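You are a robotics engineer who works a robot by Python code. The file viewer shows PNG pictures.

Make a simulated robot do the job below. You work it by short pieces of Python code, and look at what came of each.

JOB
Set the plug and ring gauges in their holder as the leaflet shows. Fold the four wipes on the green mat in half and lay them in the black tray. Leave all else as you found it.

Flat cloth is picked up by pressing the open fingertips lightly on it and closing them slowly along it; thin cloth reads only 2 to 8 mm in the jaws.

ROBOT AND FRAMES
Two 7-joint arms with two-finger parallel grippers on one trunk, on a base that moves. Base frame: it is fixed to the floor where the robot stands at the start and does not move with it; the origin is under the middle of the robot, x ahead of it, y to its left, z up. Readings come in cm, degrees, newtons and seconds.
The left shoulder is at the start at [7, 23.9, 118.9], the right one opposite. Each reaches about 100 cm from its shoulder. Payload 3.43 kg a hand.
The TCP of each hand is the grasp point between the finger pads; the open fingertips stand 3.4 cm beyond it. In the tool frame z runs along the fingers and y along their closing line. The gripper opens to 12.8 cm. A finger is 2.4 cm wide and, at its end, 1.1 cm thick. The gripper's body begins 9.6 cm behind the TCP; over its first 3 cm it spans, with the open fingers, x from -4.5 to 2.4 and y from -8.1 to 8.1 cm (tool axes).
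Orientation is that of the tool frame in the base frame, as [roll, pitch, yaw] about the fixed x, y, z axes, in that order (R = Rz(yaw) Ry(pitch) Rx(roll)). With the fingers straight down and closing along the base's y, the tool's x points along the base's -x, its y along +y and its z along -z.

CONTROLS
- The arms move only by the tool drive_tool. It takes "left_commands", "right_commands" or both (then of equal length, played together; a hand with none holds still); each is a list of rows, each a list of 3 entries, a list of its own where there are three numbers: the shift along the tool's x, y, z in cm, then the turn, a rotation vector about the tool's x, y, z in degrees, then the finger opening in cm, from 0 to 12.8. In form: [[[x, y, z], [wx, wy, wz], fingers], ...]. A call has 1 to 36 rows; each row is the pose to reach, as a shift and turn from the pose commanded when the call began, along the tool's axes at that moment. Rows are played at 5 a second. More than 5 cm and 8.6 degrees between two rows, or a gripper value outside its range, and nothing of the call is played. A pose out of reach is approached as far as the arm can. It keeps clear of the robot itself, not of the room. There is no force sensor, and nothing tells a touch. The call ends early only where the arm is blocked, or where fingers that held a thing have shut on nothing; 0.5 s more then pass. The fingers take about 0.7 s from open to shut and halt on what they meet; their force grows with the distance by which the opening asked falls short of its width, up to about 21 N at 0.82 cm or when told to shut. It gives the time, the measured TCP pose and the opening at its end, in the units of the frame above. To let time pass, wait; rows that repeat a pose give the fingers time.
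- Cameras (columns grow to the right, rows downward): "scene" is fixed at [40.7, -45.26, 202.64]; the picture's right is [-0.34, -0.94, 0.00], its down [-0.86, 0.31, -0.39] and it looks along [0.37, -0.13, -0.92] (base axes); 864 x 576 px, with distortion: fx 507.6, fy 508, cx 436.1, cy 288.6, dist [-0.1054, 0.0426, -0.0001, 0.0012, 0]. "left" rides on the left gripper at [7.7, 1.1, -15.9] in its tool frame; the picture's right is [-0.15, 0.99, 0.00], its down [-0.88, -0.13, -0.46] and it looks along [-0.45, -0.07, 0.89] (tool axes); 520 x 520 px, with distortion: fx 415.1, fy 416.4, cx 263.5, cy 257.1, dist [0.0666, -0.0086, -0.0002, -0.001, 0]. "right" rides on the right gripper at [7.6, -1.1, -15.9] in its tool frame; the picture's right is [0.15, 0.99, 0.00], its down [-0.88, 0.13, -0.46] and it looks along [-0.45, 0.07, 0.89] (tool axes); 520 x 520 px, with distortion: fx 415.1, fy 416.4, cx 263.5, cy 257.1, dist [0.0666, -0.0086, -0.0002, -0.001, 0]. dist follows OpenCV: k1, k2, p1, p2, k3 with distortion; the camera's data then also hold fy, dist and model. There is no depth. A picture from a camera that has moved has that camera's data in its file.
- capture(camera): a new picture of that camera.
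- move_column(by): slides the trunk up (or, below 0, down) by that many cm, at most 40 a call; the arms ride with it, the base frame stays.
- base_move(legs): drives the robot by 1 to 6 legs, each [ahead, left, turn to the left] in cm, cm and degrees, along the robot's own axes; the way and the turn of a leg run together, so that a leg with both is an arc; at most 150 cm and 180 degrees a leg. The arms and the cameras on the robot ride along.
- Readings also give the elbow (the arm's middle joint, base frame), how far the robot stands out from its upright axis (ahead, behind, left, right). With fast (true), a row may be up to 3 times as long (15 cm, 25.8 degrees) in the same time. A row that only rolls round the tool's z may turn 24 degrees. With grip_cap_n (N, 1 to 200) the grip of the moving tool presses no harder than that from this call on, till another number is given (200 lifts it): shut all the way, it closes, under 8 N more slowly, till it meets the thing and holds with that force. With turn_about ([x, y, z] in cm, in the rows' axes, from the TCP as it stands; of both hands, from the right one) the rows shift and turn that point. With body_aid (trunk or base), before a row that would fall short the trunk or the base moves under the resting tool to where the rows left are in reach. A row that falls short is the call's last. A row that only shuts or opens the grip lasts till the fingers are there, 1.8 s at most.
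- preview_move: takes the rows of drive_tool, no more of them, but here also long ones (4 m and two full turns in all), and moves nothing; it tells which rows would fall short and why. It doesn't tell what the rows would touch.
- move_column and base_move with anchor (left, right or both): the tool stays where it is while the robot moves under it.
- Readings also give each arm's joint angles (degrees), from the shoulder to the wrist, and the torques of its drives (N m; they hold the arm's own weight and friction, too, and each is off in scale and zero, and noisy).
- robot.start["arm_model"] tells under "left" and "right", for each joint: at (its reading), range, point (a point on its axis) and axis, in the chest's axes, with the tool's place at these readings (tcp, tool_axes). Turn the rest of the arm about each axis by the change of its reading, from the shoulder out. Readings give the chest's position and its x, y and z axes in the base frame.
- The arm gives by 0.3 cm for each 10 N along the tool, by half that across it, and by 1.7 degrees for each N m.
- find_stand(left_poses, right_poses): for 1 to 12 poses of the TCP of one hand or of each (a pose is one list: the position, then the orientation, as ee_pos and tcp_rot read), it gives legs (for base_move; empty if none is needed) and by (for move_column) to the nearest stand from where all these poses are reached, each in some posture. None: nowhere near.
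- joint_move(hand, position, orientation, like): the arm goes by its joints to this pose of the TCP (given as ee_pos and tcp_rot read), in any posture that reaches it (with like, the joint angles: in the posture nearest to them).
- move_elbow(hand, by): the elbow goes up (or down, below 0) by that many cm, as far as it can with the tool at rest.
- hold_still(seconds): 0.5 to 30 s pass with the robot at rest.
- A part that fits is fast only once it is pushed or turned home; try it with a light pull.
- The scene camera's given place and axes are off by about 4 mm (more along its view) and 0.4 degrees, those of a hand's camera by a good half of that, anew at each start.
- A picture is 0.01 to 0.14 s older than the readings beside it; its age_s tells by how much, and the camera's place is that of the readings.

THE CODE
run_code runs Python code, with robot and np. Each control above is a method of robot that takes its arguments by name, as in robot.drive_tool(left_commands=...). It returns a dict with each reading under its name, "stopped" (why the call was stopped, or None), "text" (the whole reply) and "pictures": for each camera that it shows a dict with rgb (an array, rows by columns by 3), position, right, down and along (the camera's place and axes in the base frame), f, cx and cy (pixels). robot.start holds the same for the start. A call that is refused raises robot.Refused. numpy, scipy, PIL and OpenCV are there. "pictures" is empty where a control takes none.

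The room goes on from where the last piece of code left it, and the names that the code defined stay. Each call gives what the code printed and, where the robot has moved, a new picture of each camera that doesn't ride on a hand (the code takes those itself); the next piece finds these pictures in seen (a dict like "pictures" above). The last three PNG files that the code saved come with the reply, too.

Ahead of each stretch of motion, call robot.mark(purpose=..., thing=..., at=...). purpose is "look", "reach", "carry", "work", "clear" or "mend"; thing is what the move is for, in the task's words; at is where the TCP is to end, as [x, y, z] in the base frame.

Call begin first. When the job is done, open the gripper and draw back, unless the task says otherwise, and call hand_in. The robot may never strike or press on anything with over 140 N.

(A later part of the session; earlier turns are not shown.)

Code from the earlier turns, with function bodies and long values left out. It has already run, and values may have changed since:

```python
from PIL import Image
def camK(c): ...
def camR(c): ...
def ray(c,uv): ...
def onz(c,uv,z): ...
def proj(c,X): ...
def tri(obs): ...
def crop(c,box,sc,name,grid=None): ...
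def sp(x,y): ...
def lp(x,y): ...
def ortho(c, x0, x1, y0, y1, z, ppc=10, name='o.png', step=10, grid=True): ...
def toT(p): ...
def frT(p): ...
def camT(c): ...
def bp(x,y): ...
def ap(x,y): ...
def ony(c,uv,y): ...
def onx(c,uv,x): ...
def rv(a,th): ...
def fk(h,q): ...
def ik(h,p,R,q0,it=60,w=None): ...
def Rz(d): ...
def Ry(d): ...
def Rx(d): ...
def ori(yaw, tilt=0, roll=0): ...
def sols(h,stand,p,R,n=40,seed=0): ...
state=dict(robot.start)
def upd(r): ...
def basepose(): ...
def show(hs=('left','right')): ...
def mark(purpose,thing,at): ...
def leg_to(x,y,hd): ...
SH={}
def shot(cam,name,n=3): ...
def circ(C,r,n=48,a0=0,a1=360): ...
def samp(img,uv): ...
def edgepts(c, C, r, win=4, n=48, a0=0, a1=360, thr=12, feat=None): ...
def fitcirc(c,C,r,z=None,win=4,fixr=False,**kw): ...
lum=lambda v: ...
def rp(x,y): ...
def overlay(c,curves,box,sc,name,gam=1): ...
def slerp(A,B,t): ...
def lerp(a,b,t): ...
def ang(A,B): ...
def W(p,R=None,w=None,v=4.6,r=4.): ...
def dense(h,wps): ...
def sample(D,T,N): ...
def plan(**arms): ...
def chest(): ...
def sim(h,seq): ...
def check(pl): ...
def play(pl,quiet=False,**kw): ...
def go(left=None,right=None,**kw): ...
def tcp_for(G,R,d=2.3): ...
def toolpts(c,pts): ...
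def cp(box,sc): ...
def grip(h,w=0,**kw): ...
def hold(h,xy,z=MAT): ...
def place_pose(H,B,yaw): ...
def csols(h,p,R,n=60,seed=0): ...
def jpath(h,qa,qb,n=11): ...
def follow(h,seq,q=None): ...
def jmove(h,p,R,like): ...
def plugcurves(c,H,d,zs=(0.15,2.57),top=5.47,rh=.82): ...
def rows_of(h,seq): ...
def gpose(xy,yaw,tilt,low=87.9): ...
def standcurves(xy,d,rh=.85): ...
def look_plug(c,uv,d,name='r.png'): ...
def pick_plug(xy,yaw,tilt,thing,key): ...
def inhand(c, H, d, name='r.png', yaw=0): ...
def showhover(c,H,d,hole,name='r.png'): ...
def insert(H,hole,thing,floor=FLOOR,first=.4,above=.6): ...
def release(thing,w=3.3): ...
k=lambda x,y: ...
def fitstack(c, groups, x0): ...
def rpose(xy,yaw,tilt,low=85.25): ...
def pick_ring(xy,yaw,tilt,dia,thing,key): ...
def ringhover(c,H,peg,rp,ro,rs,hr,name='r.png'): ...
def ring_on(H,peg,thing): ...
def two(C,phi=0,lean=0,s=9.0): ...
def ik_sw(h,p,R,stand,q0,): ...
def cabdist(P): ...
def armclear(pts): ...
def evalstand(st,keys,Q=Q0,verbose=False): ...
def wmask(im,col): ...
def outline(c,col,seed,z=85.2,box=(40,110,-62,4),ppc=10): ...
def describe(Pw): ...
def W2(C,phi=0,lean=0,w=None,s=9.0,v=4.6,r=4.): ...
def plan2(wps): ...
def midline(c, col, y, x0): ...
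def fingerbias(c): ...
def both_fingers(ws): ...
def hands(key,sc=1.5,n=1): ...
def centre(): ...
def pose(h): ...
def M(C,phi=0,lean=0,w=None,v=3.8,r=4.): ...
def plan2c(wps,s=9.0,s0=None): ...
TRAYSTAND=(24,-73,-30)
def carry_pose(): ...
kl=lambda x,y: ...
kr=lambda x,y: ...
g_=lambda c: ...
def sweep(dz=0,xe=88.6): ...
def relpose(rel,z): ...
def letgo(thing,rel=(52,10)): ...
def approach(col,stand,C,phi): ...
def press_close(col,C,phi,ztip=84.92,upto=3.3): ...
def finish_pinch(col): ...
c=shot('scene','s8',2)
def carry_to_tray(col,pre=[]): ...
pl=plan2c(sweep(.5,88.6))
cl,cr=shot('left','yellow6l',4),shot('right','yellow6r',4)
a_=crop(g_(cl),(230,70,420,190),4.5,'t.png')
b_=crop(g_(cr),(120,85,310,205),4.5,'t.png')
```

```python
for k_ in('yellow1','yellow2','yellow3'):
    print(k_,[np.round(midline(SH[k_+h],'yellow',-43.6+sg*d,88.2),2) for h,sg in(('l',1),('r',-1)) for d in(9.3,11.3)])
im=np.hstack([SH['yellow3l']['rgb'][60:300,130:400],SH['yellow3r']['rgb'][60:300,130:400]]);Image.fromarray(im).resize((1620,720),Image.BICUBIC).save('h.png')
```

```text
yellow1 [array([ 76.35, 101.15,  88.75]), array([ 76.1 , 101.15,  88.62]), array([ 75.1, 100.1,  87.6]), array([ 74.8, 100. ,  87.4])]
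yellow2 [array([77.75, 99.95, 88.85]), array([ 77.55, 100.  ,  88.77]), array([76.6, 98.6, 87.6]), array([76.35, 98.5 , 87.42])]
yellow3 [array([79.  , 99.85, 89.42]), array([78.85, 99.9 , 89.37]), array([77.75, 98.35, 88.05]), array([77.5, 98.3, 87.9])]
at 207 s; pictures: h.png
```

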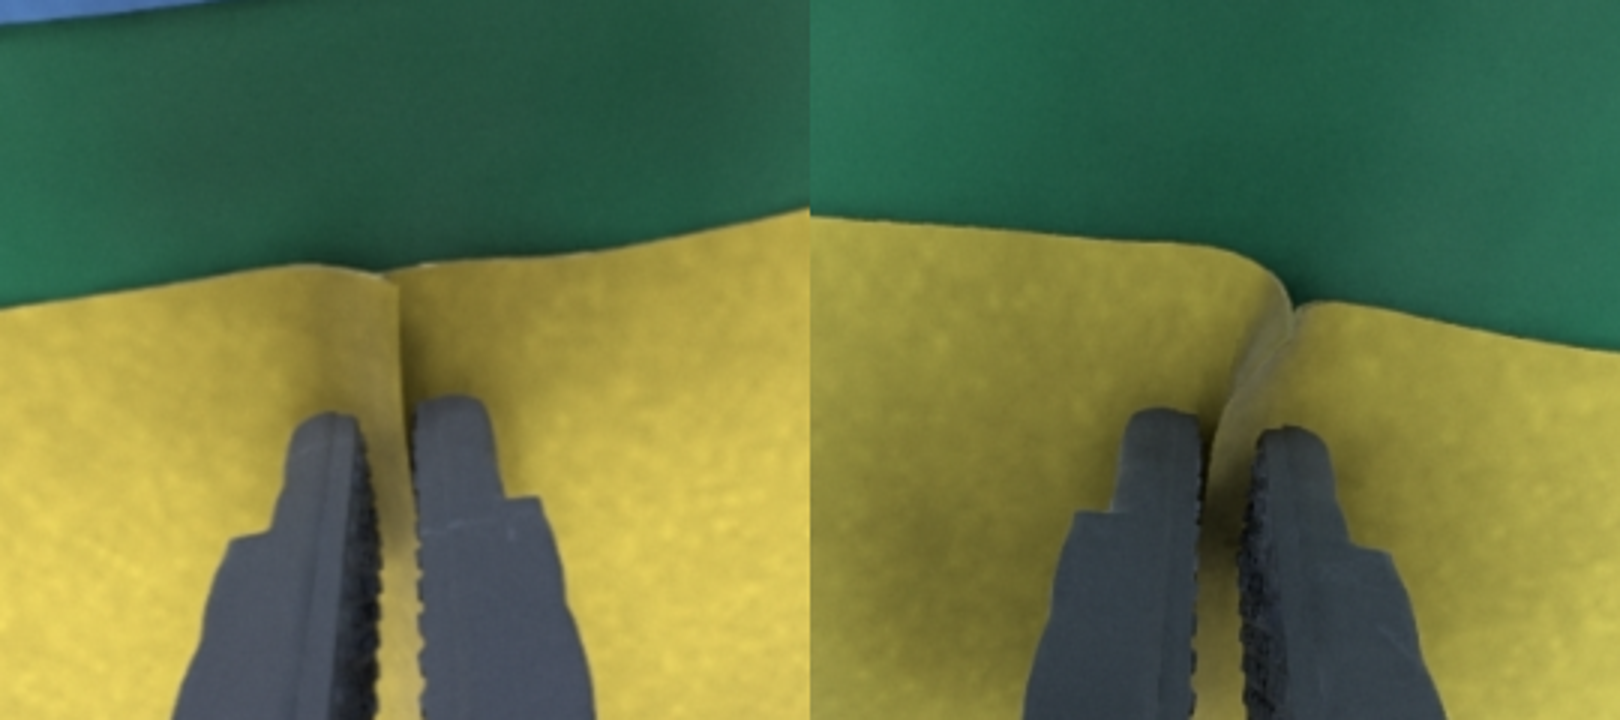

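```python
def letgo(thing,rel=(52,10),wend=5.7):
    C0,A,_=centre();Cb,phi=relpose(rel,101)
    mark('clear',thing,two(Cb,phi,5)['right'][0])
    both_fingers([2.2])
    pl=plan2c([M(C0+A@[0,0,3.6],-2.5,35,2.2,v=1.3,r=1),M(C0+[-5,1,11],-4,28,3,r=4),M((78,-110,101),-14,16,4,r=8),M(Cb,phi,5,wend)])
    if check(pl): play(pl,quiet=True)
def approach(col,stand,C,phi,w=5.7):
    mark('reach',col+' wipe',two((C[0],C[1],85),phi,0)['right'][0])
    upd(robot.base_move(legs=[leg_to(*stand)]))
    if state['stopped']: return
    pl=plan2c([M((C[0],C[1],92),phi,0,w,r=3),M((C[0],C[1],88),phi,0,w,v=2.5)])
    if not check(pl): return
    play(pl);hands(col+'1')
    for h,sg in(('l',1),('r',-1)): print(h,np.round(midline(SH[col+'1'+h],col,C[1]+sg*9,C[0]),2))
for st in[(12,-42,0,119),(12,-44,8,119),(10,-46,10,119)]: print(st,evalstand(st,[((59.3,-14.3,88),-3.5,0)],verbose=True))
for st in[(22,-38,0,119),(23,-44,8,119),(24,-48,10,119)]: print(st,evalstand(st,[((88,-14.5,88),0,0)],verbose=True))
letgo('yellow wipe')
```

```text
(59.3, -14.3, 88) left [ 84.  68. -90. 123.  85. -87. -38.] e0.0 elbow [ 38.  21. 117.] wrist [ 60.  -5. 115.]
(59.3, -14.3, 88) right [ 85.  -7. -91.  92.  85. -89.  13.] e0.0 elbow [ 61. -57. 116.] wrist [ 59. -23. 115.]
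(12, -42, 0, 119) (np.float64(0.001959116740635183), [77.0], 16, 92)
(59.3, -14.3, 88) left [ 85.  58. -90. 116.  86. -87. -43.] e0.0 elbow [ 36.  19. 117.] wrist [ 60.  -5. 115.]
(59.3, -14.3, 88) right [ 85.  -1. -91.  95.  85. -89.  18.] e0.0 elbow [ 64. -57. 116.] wrist [ 59. -23. 115.]
(12, -44, 8, 119) (np.float64(0.017835298933301692), [75.5], 22, 95)
(59.3, -14.3, 88) left [ 85.  55. -90. 110.  86. -87. -48.] e0.0 elbow [ 34.  16. 117.] wrist [ 60.  -5. 115.]
(59.3, -14.3, 88) right [ 85.  -1. -91.  91.  85. -89.  15.] e0.0 elbow [ 62. -57. 116.] wrist [ 59. -23. 115.]
(10, -46, 10, 119) (np.float64(0.015062025689970822), [74.2], 22, 91)
(88, -14.5, 88) left [ 86.  46. -89.  88.  87. -88. -48.] e0.0 elbow [ 61.  15. 117.] wrist [ 88.  -5. 115.]
(88, -14.5, 88) right [ 86.  -8. -90.  57.  87. -88. -25.] e0.0 elbow [ 71. -53. 116.] wrist [ 88. -24. 115.]
(22, -38, 0, 119) (np.float64(0.01545247952485682), [79.1], 15, 57)
(88, -14.5, 88) left [ 86.  39. -90.  80.  87. -88. -57.] e0.0 elbow [ 58.  10. 117.] wrist [ 88.  -6. 115.]
(88, -14.5, 88) right [ 86.  -4. -90.  60.  87. -88. -18.] e0.0 elbow [ 74. -54. 116.] wrist [ 88. -24. 115.]
(23, -44, 8, 119) (np.float64(0.006983783681378564), [73.8], 19, 60)
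(88, -14.5, 88) left [ 86.  40. -89.  78.  87. -88. -62.] e0.0 elbow [ 57.   8. 117.] wrist [ 88.  -5. 115.]
(88, -14.5, 88) right [ 86.  -7. -90.  56.  87. -88. -17.] e0.0 elbow [ 75. -55. 116.] wrist [ 88. -24. 115.]
(24, -48, 10, 119) (np.float64(0.013997494235258978), [70.1], 16, 56)
widths 2.24 2.24 z 90.1 90.12 t 207.8
left rows 15 ikerr 0.02 q [ 95.  43. -81. 121.  95. -98. -11.] elbow end [ 84. -49. 122.] min [ 77. -80. 116.] max [ 85. -49. 123.] wrist [ 77. -81. 128.]
right rows 15 ikerr 0.02 q [  92.   15.  -78.  109.   91. -102.    4.] elbow end [  51. -125.  121.] min [  37. -135.  110.] max [  51. -125.  121.] wrist [ 68. -97. 128.]
every row is in reach
at 212 s; pictures: scene
```

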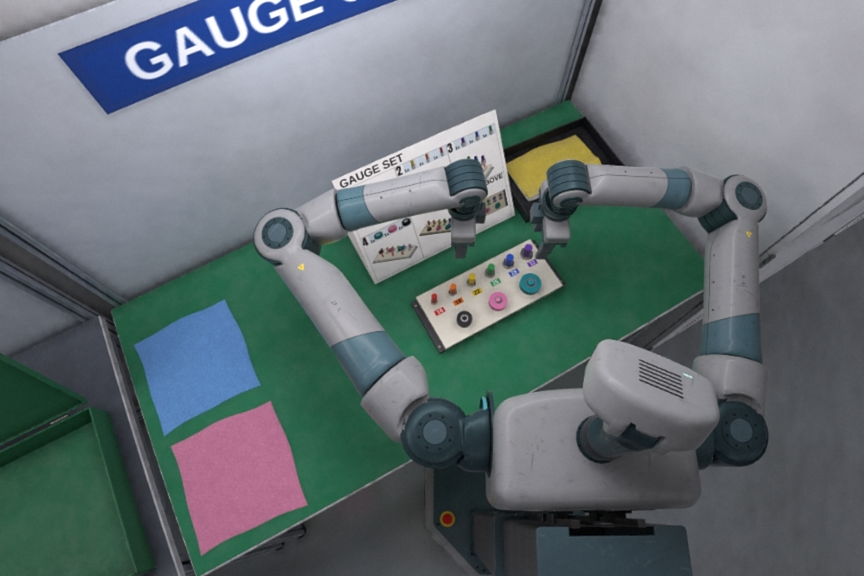

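```python
approach('pink',(12,-44,8),(59.3,-14.35),-3.8)
c=shot('scene','s9',4);ortho(c,76,110,-145,-100,85.9,ppc=20,step=5);
```

```text
left rows 8 ikerr 0.02 q [ 84.  58. -87. 116.  86. -89. -43.] elbow end [ 36.  19. 116.] min [ 36.  13. 116.] max [ 44.  19. 122.] wrist [ 60.  -5. 115.]
right rows 8 ikerr 0.01 q [ 84.  -1. -88.  95.  84. -92.  18.] elbow end [ 64. -57. 114.] min [ 64. -69. 114.] max [ 65. -57. 122.] wrist [ 59. -23. 115.]
every row is in reach
left [59.95 -5.54 91.39] yaw,tilt,roll [-93.7   0.2   0.1] w 5.64 elbow [ 35.78  18.39 116.3 ] q [84.5, 58.2, -88.2, 117.1, 85.8, -88.4, -42.6]
right [ 58.74 -23.43  91.44] yaw,tilt,roll [86.3 -0.2 -0.1] w 5.63 elbow [ 63.66 -56.93 114.2 ] q [84.0, -1.1, -88.3, 95.9, 83.9, -92.6, 18.4]
chest [ 12.33 -43.86 118.58] 7.916690566263956 t 217.3
l [47.65 72.4  60.02]
r [46.15 71.1  58.62]
at 217 s; pictures: scene, h.png, o.png
```

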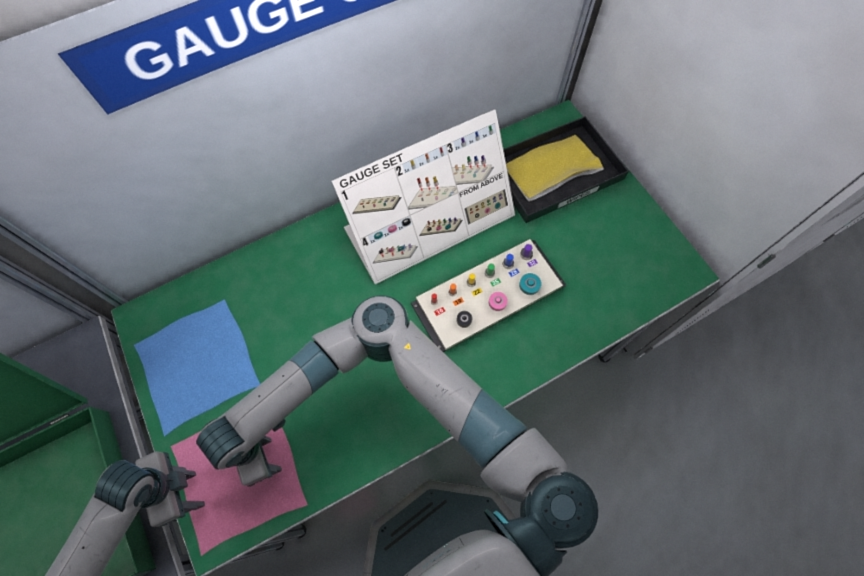

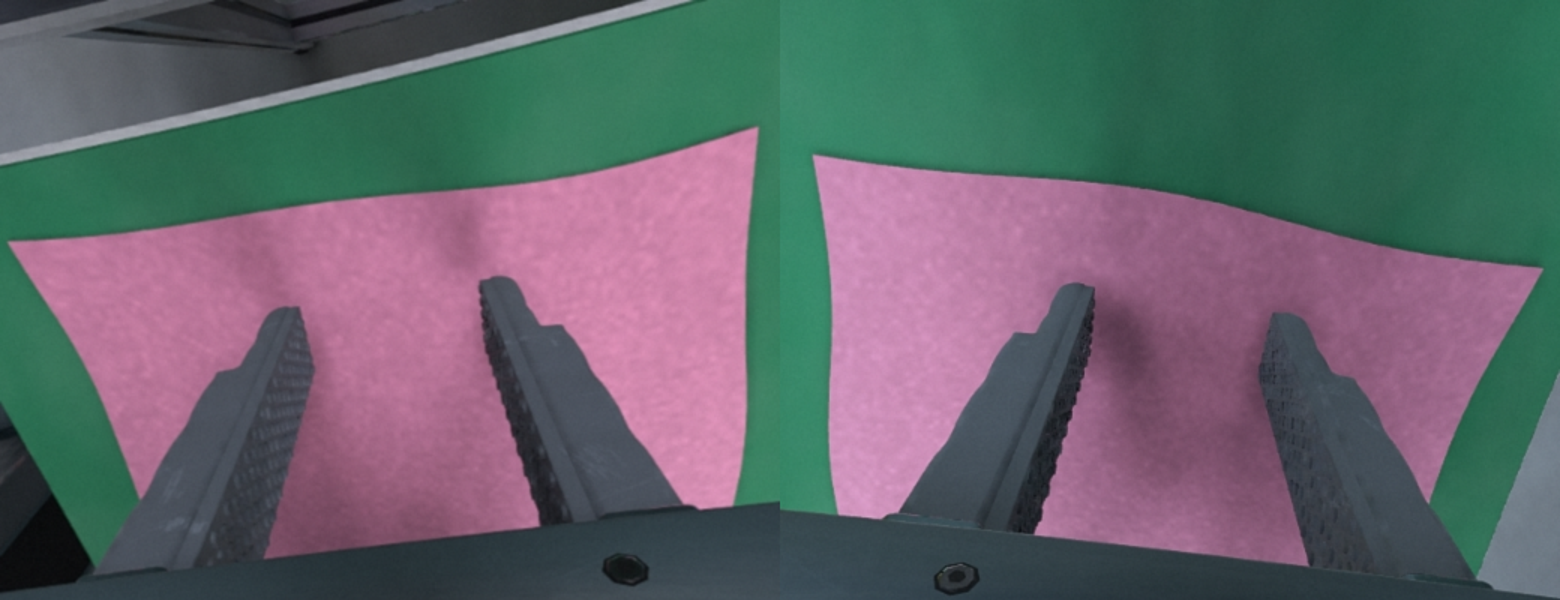

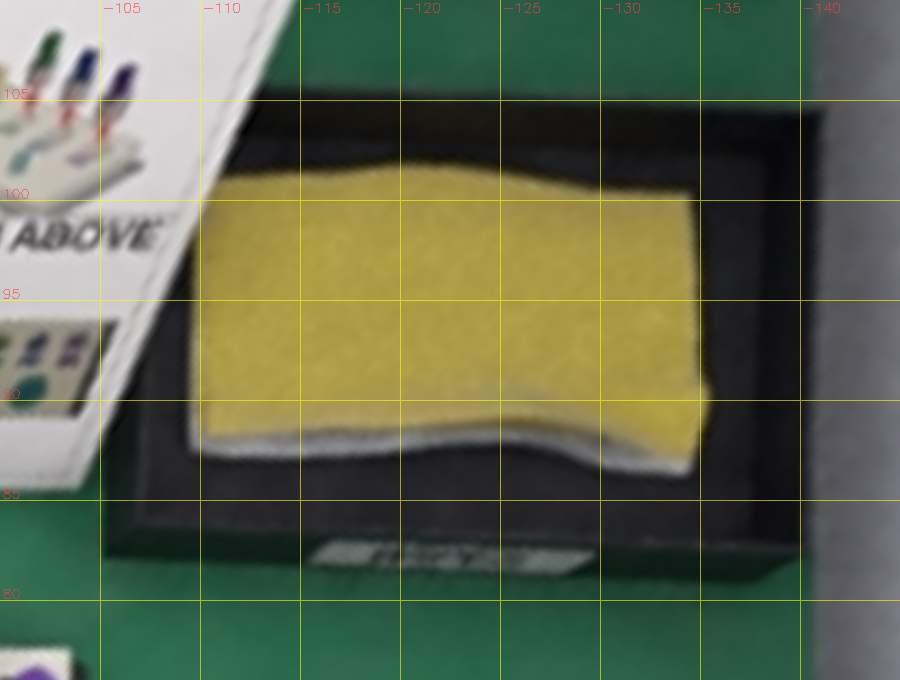

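```python
def press_close(col,C,phi,ztip=84.92,upto=2.7,w=5.7):
    a=W2((C[0],C[1],ztip),phi,0,w,v=1.0);b=W2((C[0],C[1],86),phi,0,w,v=1.5,r=.5)
    mark('reach',col+' wipe',a['right']['p']);play(plan2([b,a]),quiet=True)
    print('lag',[round(pose(h)[0][2]-a[h]['p'][2],2) for h in a])
    mark('work',col+' wipe',a['right']['p']);both_fingers(np.arange(w-.4,upto-.01,-.32));hands(col+'2')
    for h,sg in(('l',1),('r',-1)): print(h,np.round(midline(SH[col+'2'+h],col,C[1]+sg*9.3,C[0]),2))
Cp=(59.42,-14.35);press_close('pink',Cp,-4.4)
```

```text
lag [np.float64(0.23), np.float64(0.23)]
widths 2.77 2.81 z 88.54 88.54 t 221.6
l [48.87 71.97 60.42]
r [47.27 70.02 58.64]
at 222 s; pictures: scene, h.png
```

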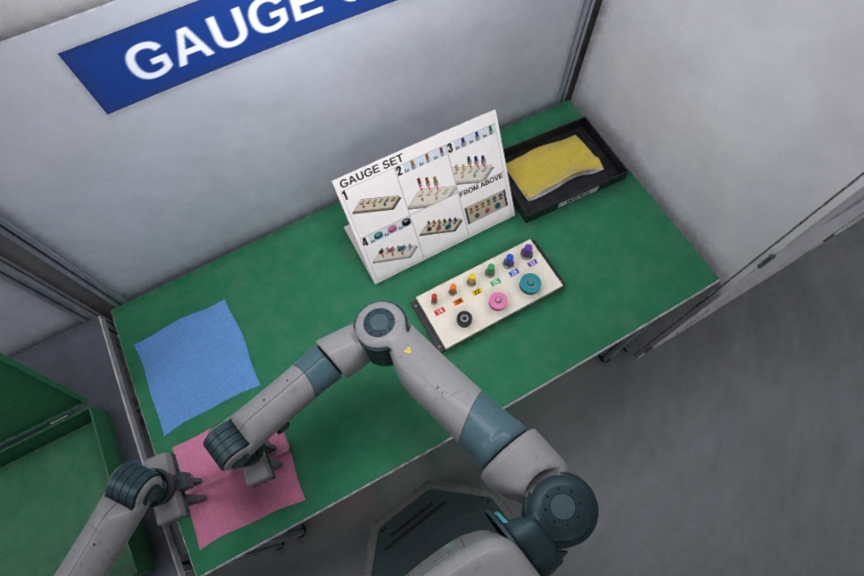

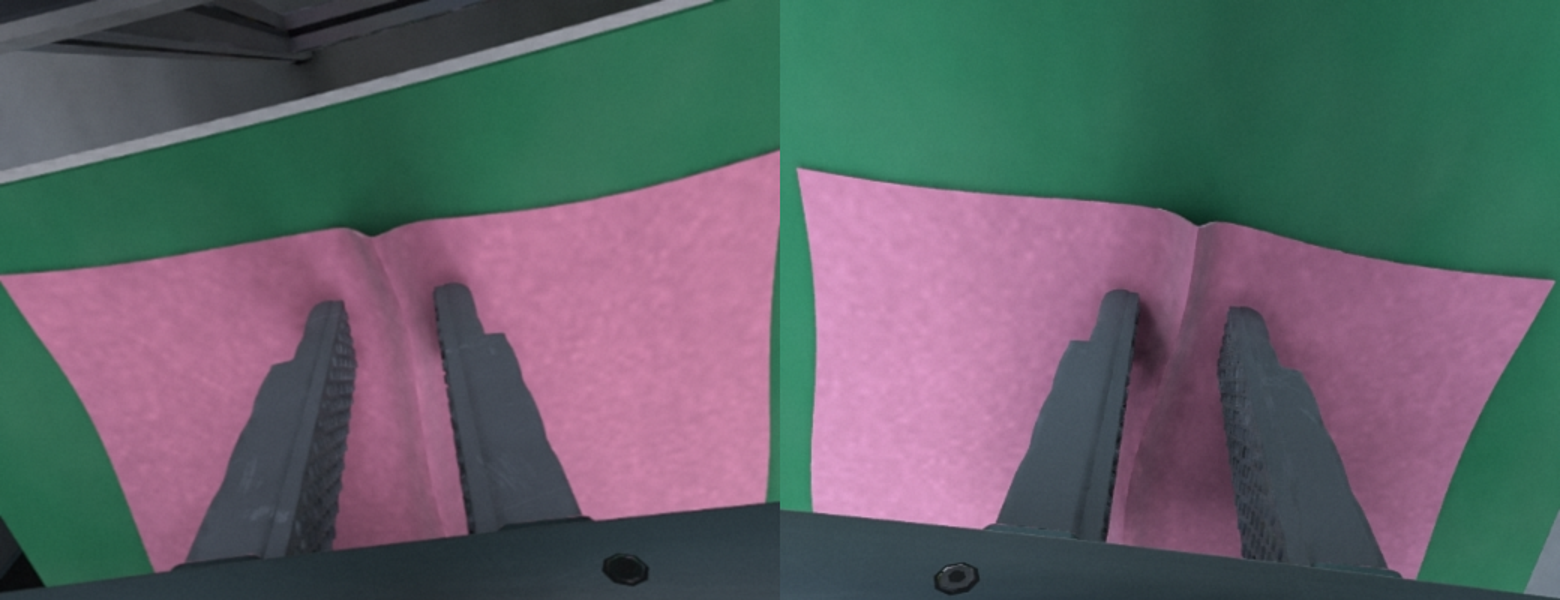

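```python
def shut_lift(col,C,phi,end):
    both_fingers([2.4,2.05,1.7,1.35,0])
    if min(state['left_gripper_width'],state['right_gripper_width'])<.12: print('empty?');hands(col+'3');return
    mark('work',col+' wipe',two(end,0,5)['right'][0])
    pl=plan2c([M((C[0],C[1],90),phi,0,0,v=1.5,r=1),M((C[0],C[1]-.5,100),phi,3,0,v=3,r=3),M(end,phi+3,5,0,v=3)])
    if check(pl): play(pl);hands(col+'4')
shut_lift('pink',Cp,-4.4,(60,-18,105.5))
```

```text
widths 0.41 0.63 z 88.54 88.54 t 228.2
left rows 10 ikerr 0.01 q [ 100.   54.  -80.  118.  100. -101.  -34.] elbow end [ 38.  17. 124.] min [ 36.  17. 115.] max [ 38.  19. 124.] wrist [ 58.  -9. 132.]
right rows 10 ikerr 0.01 q [  98.    3.  -77.  100.   95. -103.   17.] elbow end [ 64. -59. 125.] min [ 63. -59. 113.] max [ 64. -57. 125.] wrist [ 57. -27. 132.]
every row is in reach
left [ 59.92  -8.87 108.7 ] yaw,tilt,roll [-91.1   0.3   4.6] w 0.24 elbow [ 37.68  16.97 124.  ] q [100.0, 54.6, -79.7, 118.4, 100.2, -100.5, -33.8]
right [ 59.61 -27.02 108.63] yaw,tilt,roll [88.4 -0.2 -4.8] w 0.24 elbow [ 63.59 -59.96 127.2 ] q [100.8, 2.8, -80.7, 99.8, 97.7, -99.2, 17.5]
chest [ 12.33 -43.86 118.6 ] 7.922175163643085 t 230.7
at 231 s; pictures: scene, h.png
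```

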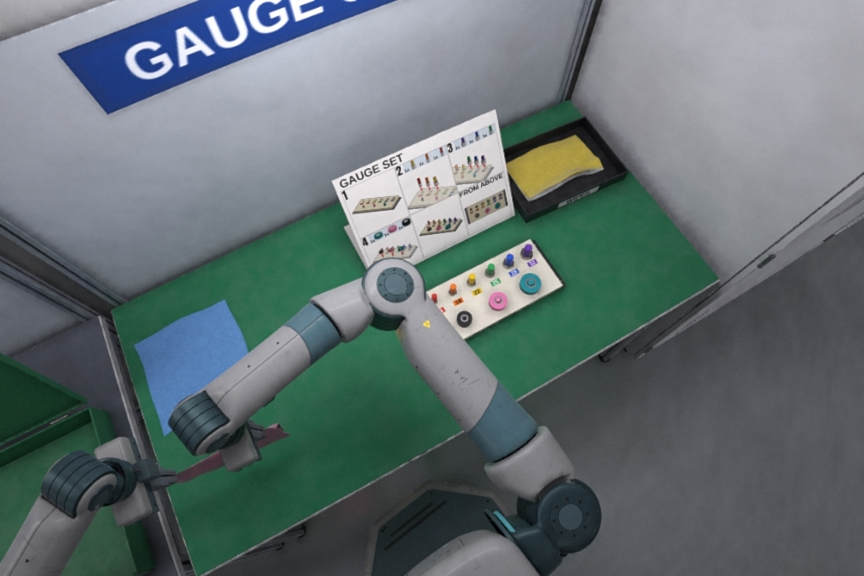

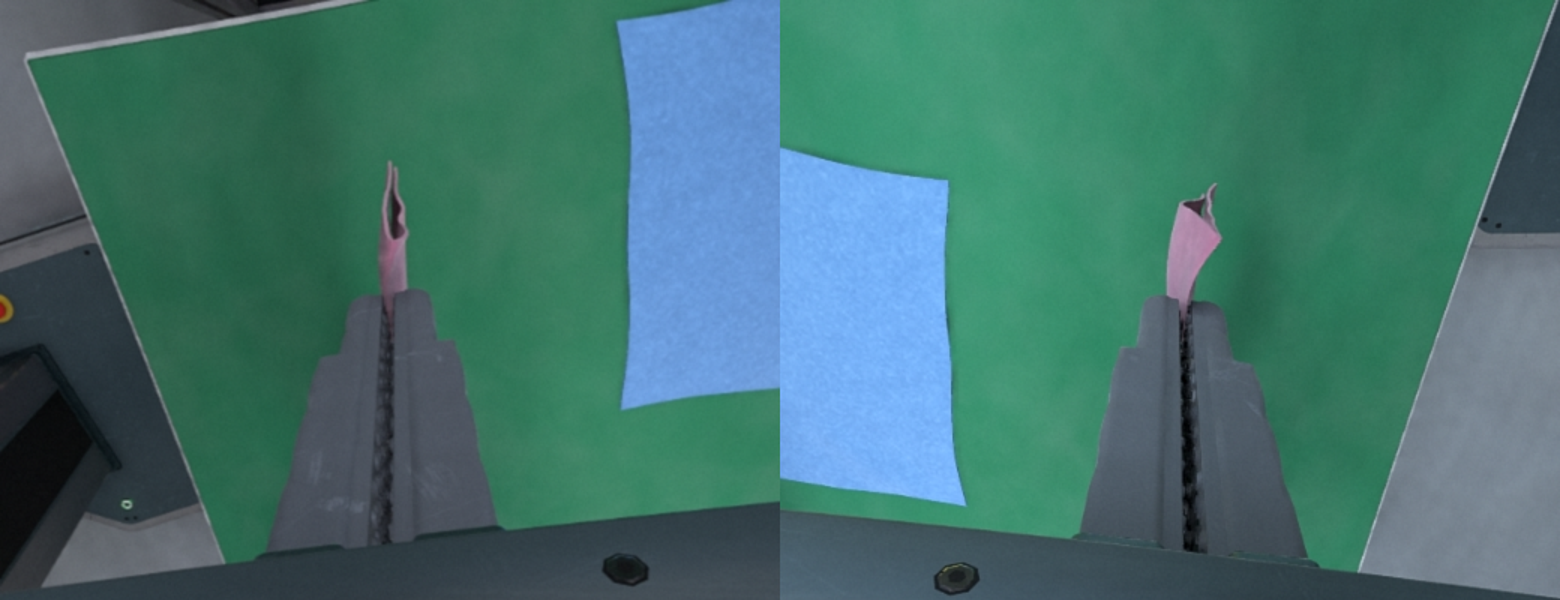

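```python
carry_to_tray('pink')
```

```text
left rows 8 ikerr 0.02 q [104.  23. -84. 117.  92. -98.  14.] elbow end [ 53.  -0. 129.] min [ 39.  -0. 124.] max [ 53.  17. 129.] wrist [ 57. -33. 132.]
right rows 8 ikerr 0.00 q [ 98.  36. -78. 118.  89. -97. -18.] elbow end [ 61. -84. 125.] min [ 61. -84. 125.] max [ 64. -61. 127.] wrist [ 63. -51. 132.]
every row is in reach
(array([ 24.37, -73.26, 118.55]), np.float64(-30.1608892619281)) [  69.84 -103.59  105.83] 0.24 0.24
left rows 15 ikerr 0.00 q [  96.   -1. -109.   55.   47.  -77.    6.] elbow end [ 77. -81. 122.] min [ 77. -81. 122.] max [ 83. -64. 128.] wrist [  84. -113.  116.]
right rows 15 ikerr 0.01 q [ 82.  17. -70.  46.  74. -38. -92.] elbow end [  49. -126.  113.] min [  35. -136.  113.] max [  49. -126.  124.] wrist [  83. -131.  116.]
every row is in reach
left [ 103.5  -114.11  103.59] yaw,tilt,roll [-92.5  -0.   58.1] w 0.24 elbow [ 77.25 -80.01 122.3 ] q [96.3, -0.4, -107.9, 57.5, 45.4, -78.0, 6.5]
right [ 102.77 -132.03  103.7 ] yaw,tilt,roll [ 87.6  -0.  -58. ] w 0.24 elbow [  48.82 -126.48  113.6 ] q [81.5, 17.6, -70.4, 48.2, 71.8, -38.8, -89.4]
chest [ 24.49 -73.25 118.61] -30.124693659038197 t 241.3
at 241 s; pictures: scene, h.png
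```

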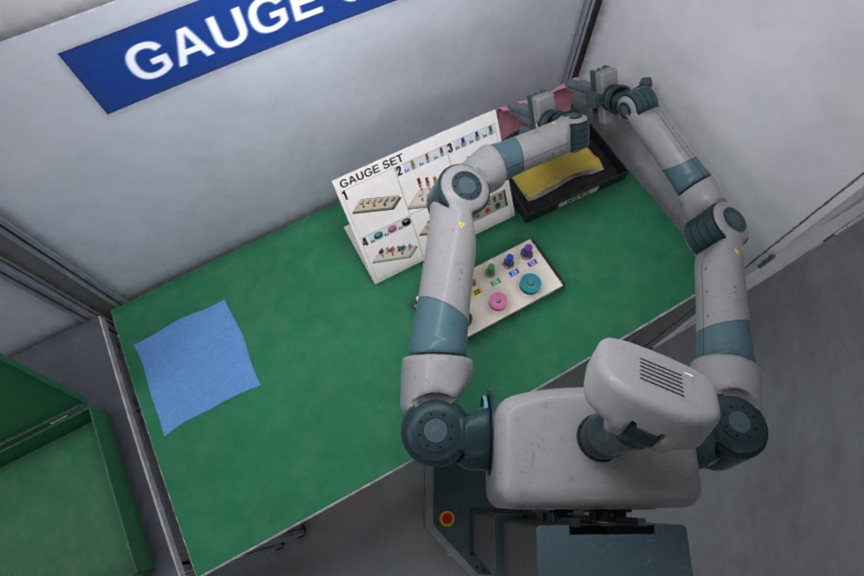

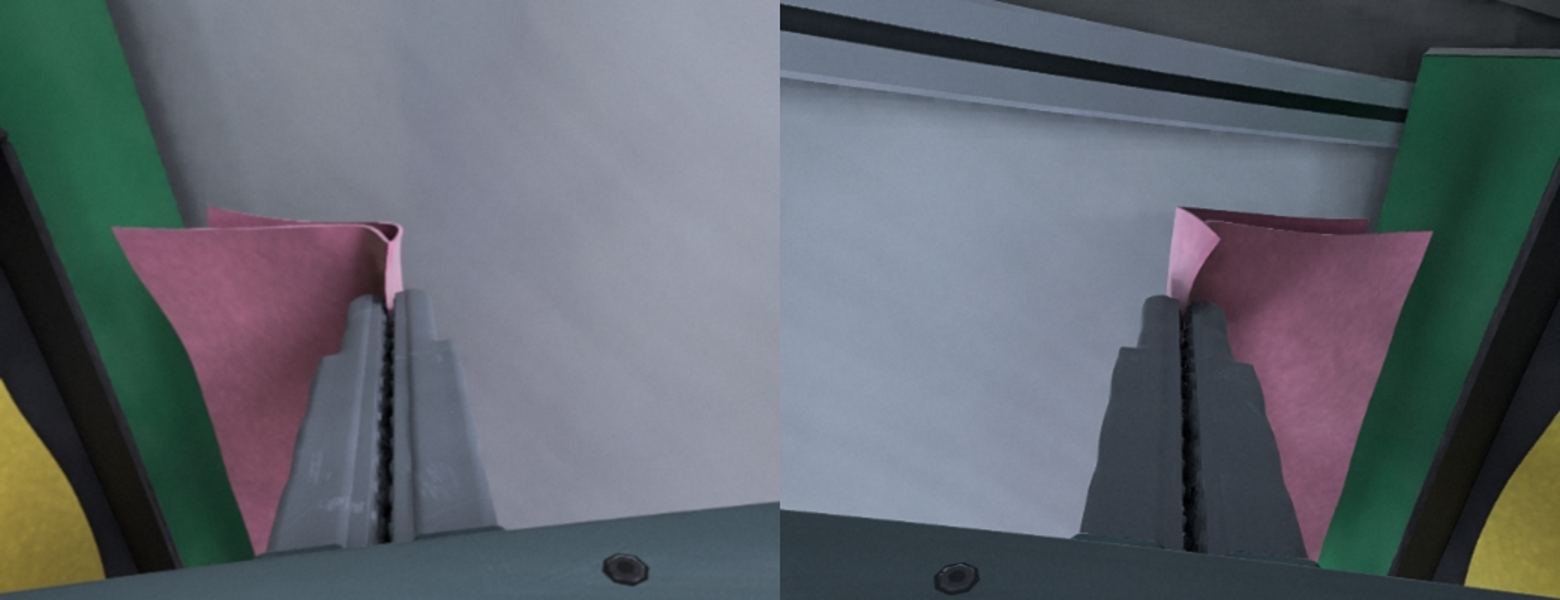

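```python
cl,cr=SH['pink5l'],SH['pink5r']
for y in(-110.2,-110.5,-110.8): print(ony(cl,kl(112,227),y),ony(cl,kl(208,208),y-.2))
for y in(-135.2,-135.4,-135.6): print(ony(cr,kr(1432,232),y),ony(cr,kr(1368,220),y))
c=shot('scene','s10',3);crop(c,(490,60,620,160),9,'a.png');hands('pink5b')
```

```text
[ 104.12 -110.2    91.99] [ 107.07 -110.4    93.66]
[ 105.05 -110.5    90.51] [ 108.16 -110.7    92.36]
[ 105.99 -110.8    89.03] [ 109.25 -111.     91.06]
[ 105.85 -135.2    89.46] [ 108.15 -135.2    90.78]
[ 105.03 -135.4    90.65] [ 107.21 -135.4    91.9 ]
[ 104.21 -135.6    91.83] [ 106.28 -135.6    93.01]
at 242 s; pictures: a.png, h.png
```

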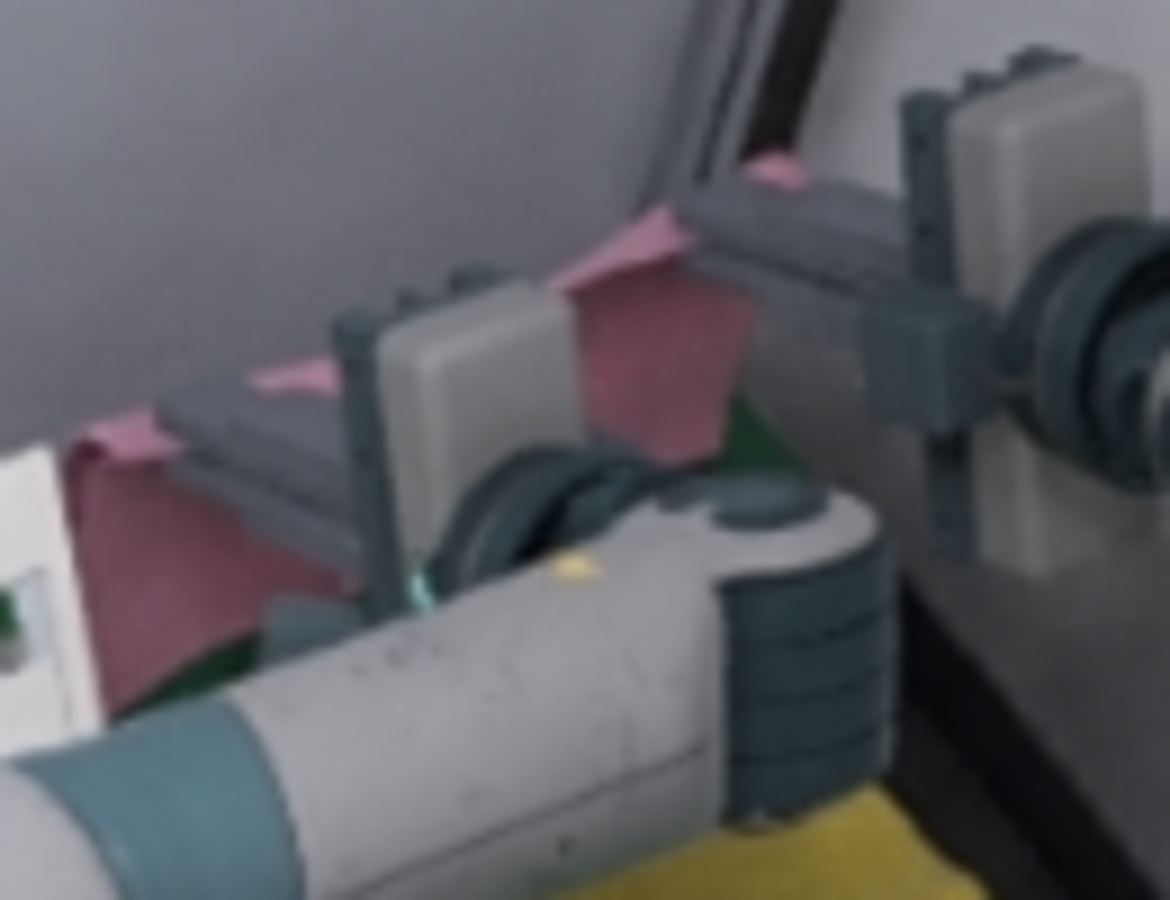

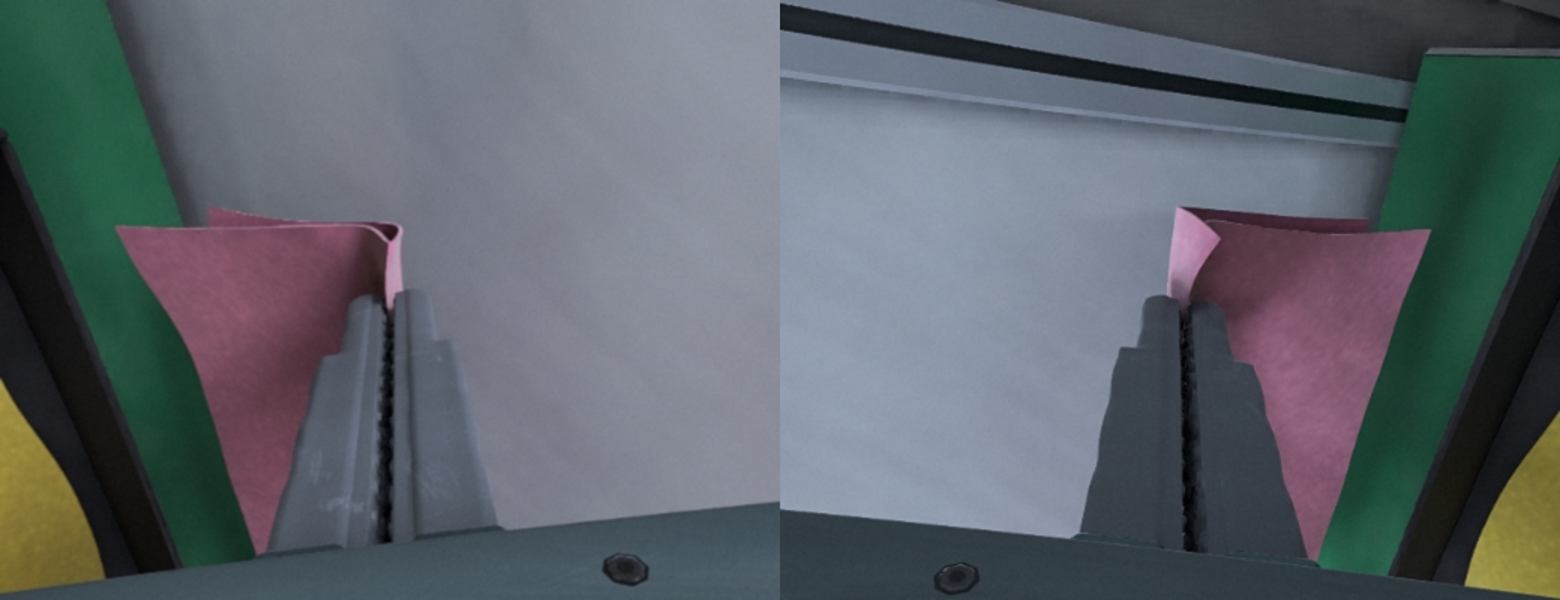

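```python
def sweep2(dz,xe): return [M((106.3,-123.3,98.5),-2.5,58,v=1.6,r=1.0)]+sweep(dz,xe)[1:]
pl=plan2c(sweep2(1.1,88.4))
if check(pl):
    play(pl);hands('pink6',n=3)
```

```text
left rows 16 ikerr 0.02 q [  89.   -0. -102.   73.   58.  -87.   15.] elbow end [ 78. -80. 117.] min [ 77. -81. 117.] max [ 78. -80. 121.] wrist [  73. -113.  110.]
right rows 16 ikerr 0.02 q [ 76.  34. -78.  76.  69. -57. -75.] elbow end [  39. -134.  110.] min [  39. -134.  110.] max [  50. -126.  113.] wrist [  73. -131.  110.]
every row is in reach
left [  86.84 -113.52   90.89] yaw,tilt,roll [-92.6  -0.   34.8] w 0.24 elbow [ 77.59 -79.76 117.8 ] q [89.6, 0.2, -102.9, 74.0, 58.8, -85.8, 16.3]
right [  85.97 -131.41   90.82] yaw,tilt,roll [ 87.5  -0.1 -34.8] w 0.24 elbow [  38.44 -133.96  110.5 ] q [76.1, 34.5, -78.0, 77.4, 68.2, -57.6, -73.4]
chest [ 24.42 -73.27 118.75] -30.13003478289668 t 245.6
at 246 s; pictures: scene, h.png
```

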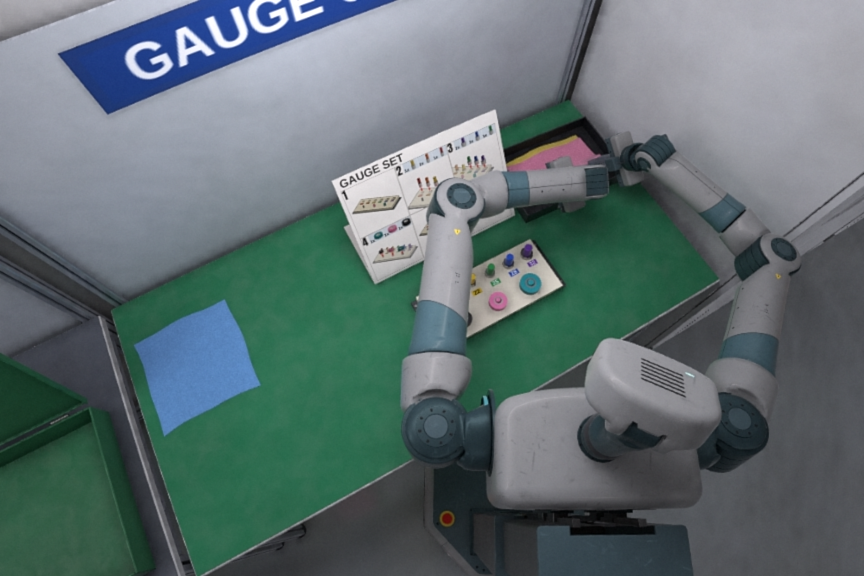

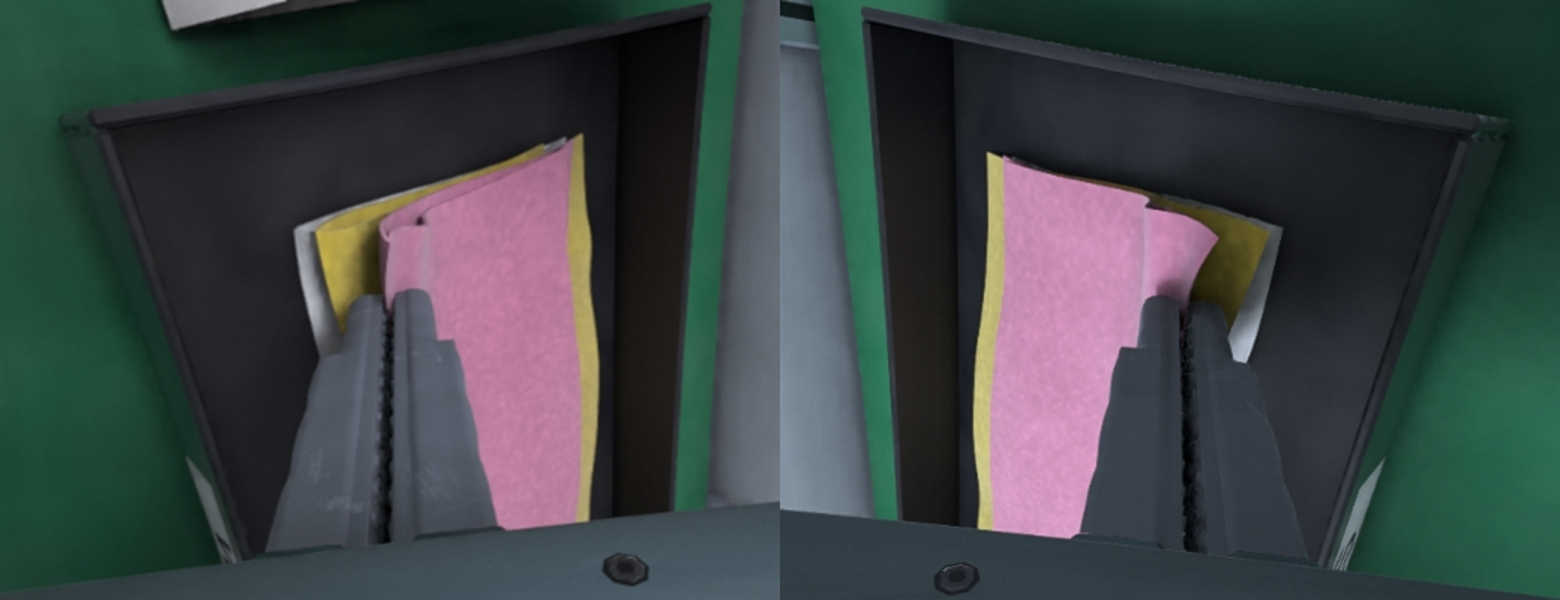

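```python
letgo('pink wipe')
approach('blue',(23,-44,8),(88.2,-14.7),0)
c=shot('scene','s11',4);ortho(c,76,110,-145,-100,86.3,ppc=20,step=5);
```

```text
widths 2.23 2.23 z 90.85 90.8 t 246.9
left rows 15 ikerr 0.02 q [ 97.  43. -84. 121.  95. -96. -11.] elbow end [ 84. -49. 123.] min [ 78. -80. 118.] max [ 85. -49. 125.] wrist [ 77. -82. 128.]
right rows 15 ikerr 0.02 q [  93.   16.  -78.  109.   91. -101.    4.] elbow end [  50. -126.  121.] min [  37. -136.  111.] max [  50. -126.  121.] wrist [ 68. -97. 128.]
every row is in reach
left rows 9 ikerr 0.01 q [ 86.  39. -88.  80.  87. -89. -57.] elbow end [ 58.  10. 116.] min [ 56.  10. 116.] max [ 58.  13. 122.] wrist [ 88.  -6. 115.]
right rows 9 ikerr 0.01 q [ 85.  -4. -86.  60.  83. -91. -19.] elbow end [ 74. -55. 115.] min [ 74. -69. 115.] max [ 76. -55. 122.] wrist [ 88. -24. 115.]
every row is in reach
left [88.25 -5.78 91.47] yaw,tilt,roll [-90.   -0.3  -0.1] w 5.63 elbow [ 58.04   9.94 116.2 ] q [86.2, 39.6, -88.1, 81.4, 86.7, -89.1, -56.0]
right [ 88.21 -23.72  91.38] yaw,tilt,roll [90.   0.1 -0. ] w 5.64 elbow [ 74.38 -55.07 114.9 ] q [84.9, -3.7, -85.9, 61.1, 83.3, -91.1, -17.8]
chest [ 23.52 -43.72 118.41] 7.760827897321564 t 257.1
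l [ 76.   100.85  88.42]
r [ 75.9 100.7  88.3]
at 257 s; pictures: scene, h.png, o.png
```

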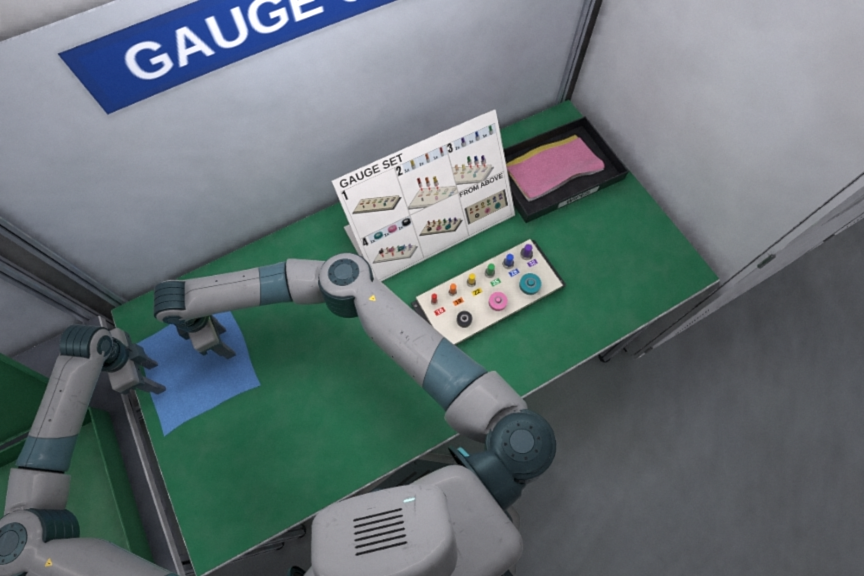

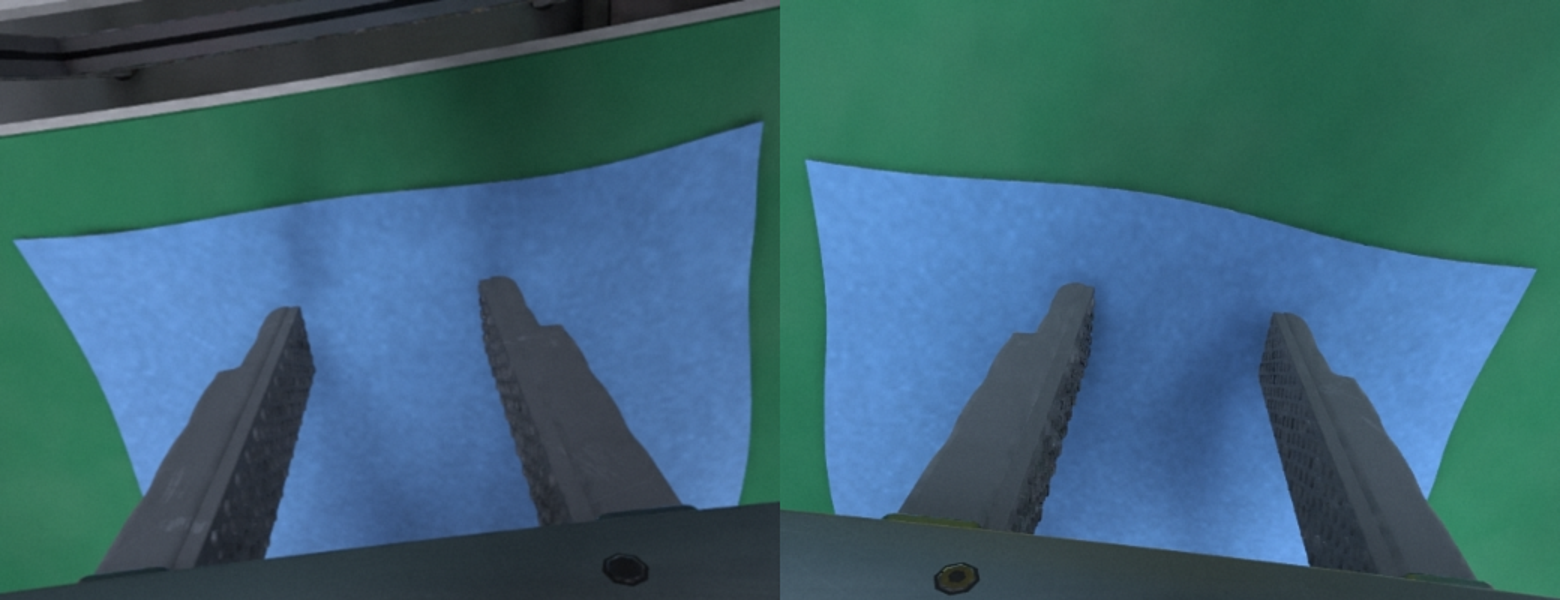

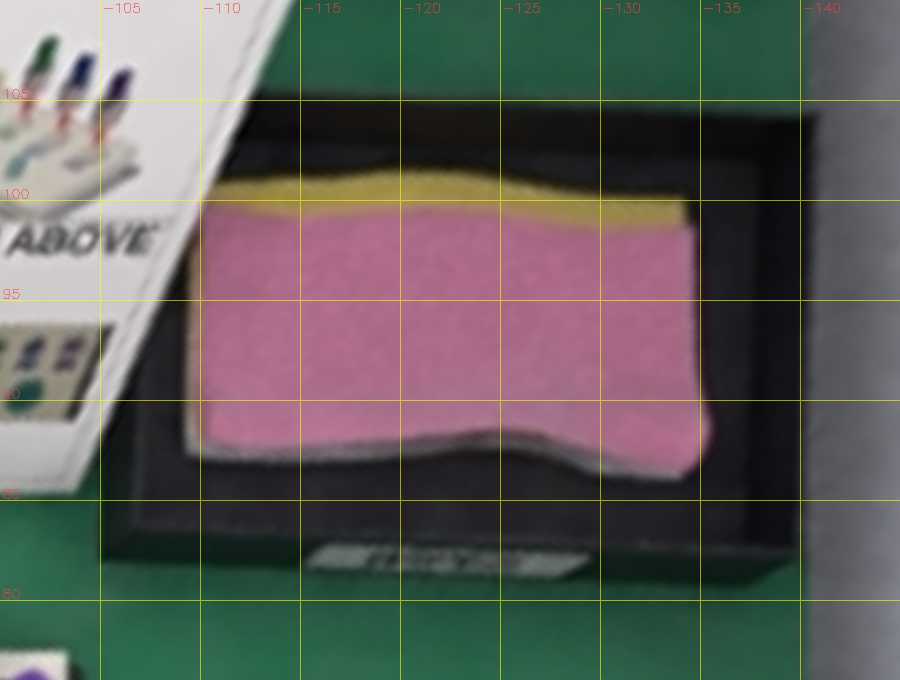

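```python
Cb=(88.46,-14.7);press_close('blue',Cb,-.4)
```

```text
lag [np.float64(0.23), np.float64(0.24)]
widths 2.74 2.81 z 88.54 88.55 t 260.5
l [ 76.61 100.46  88.53]
r [76.76 99.86 88.31]
at 261 s; pictures: scene, h.png
```

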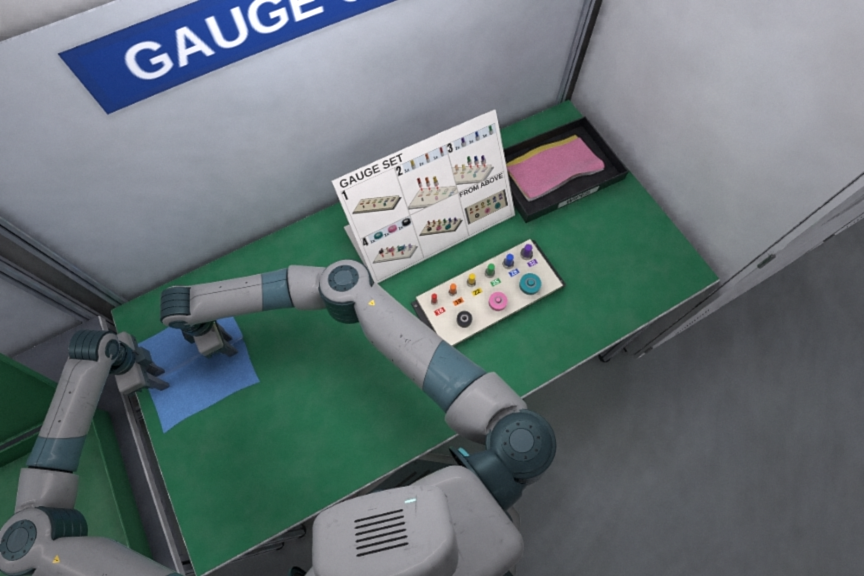

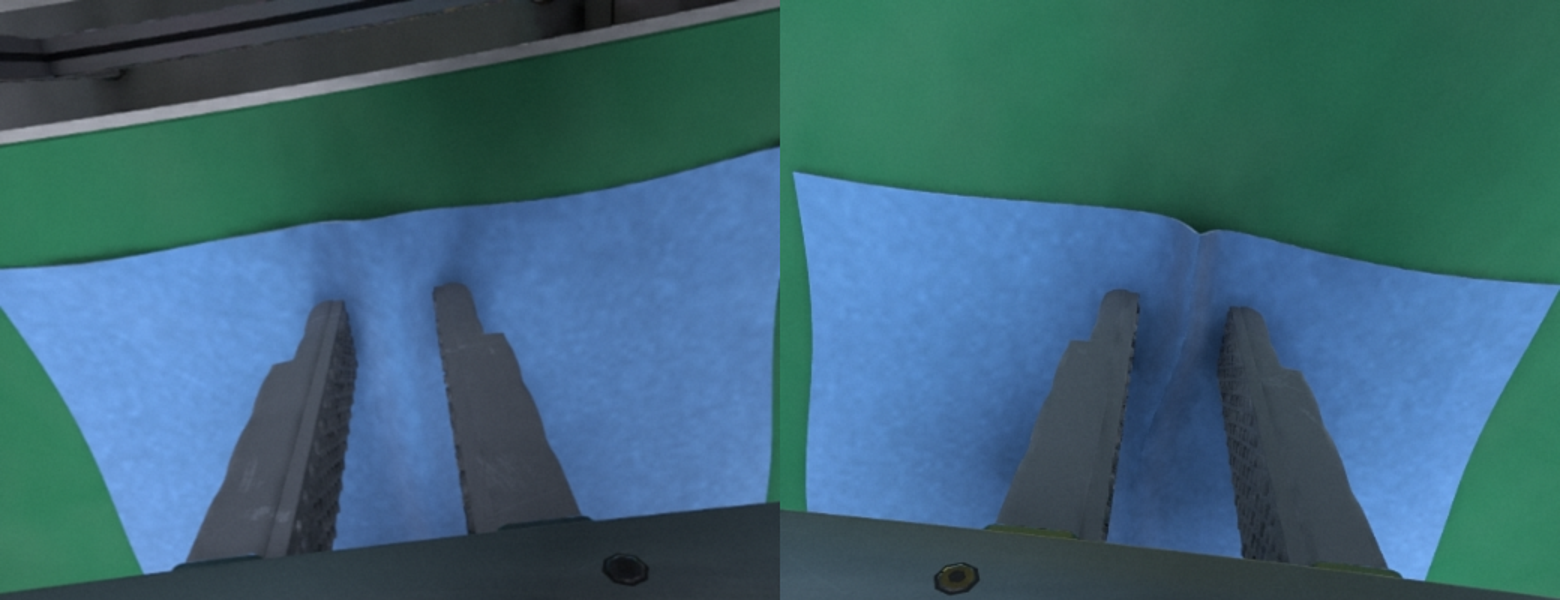

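```python
both_fingers([2.4,2.05,1.7,1.35]);hands('blue3')
for h,sg in(('l',1),('r',-1)): print(h,np.round(midline(SH['blue3'+h],'blue',Cb[1]+sg*9.3,Cb[0]),2))
```

```text
widths 1.34 1.39 z 88.54 88.54 t 262.3
l [76.96 99.91 88.43]
r [77.26 99.11 88.18]
at 262 s; pictures: scene, h.png
```

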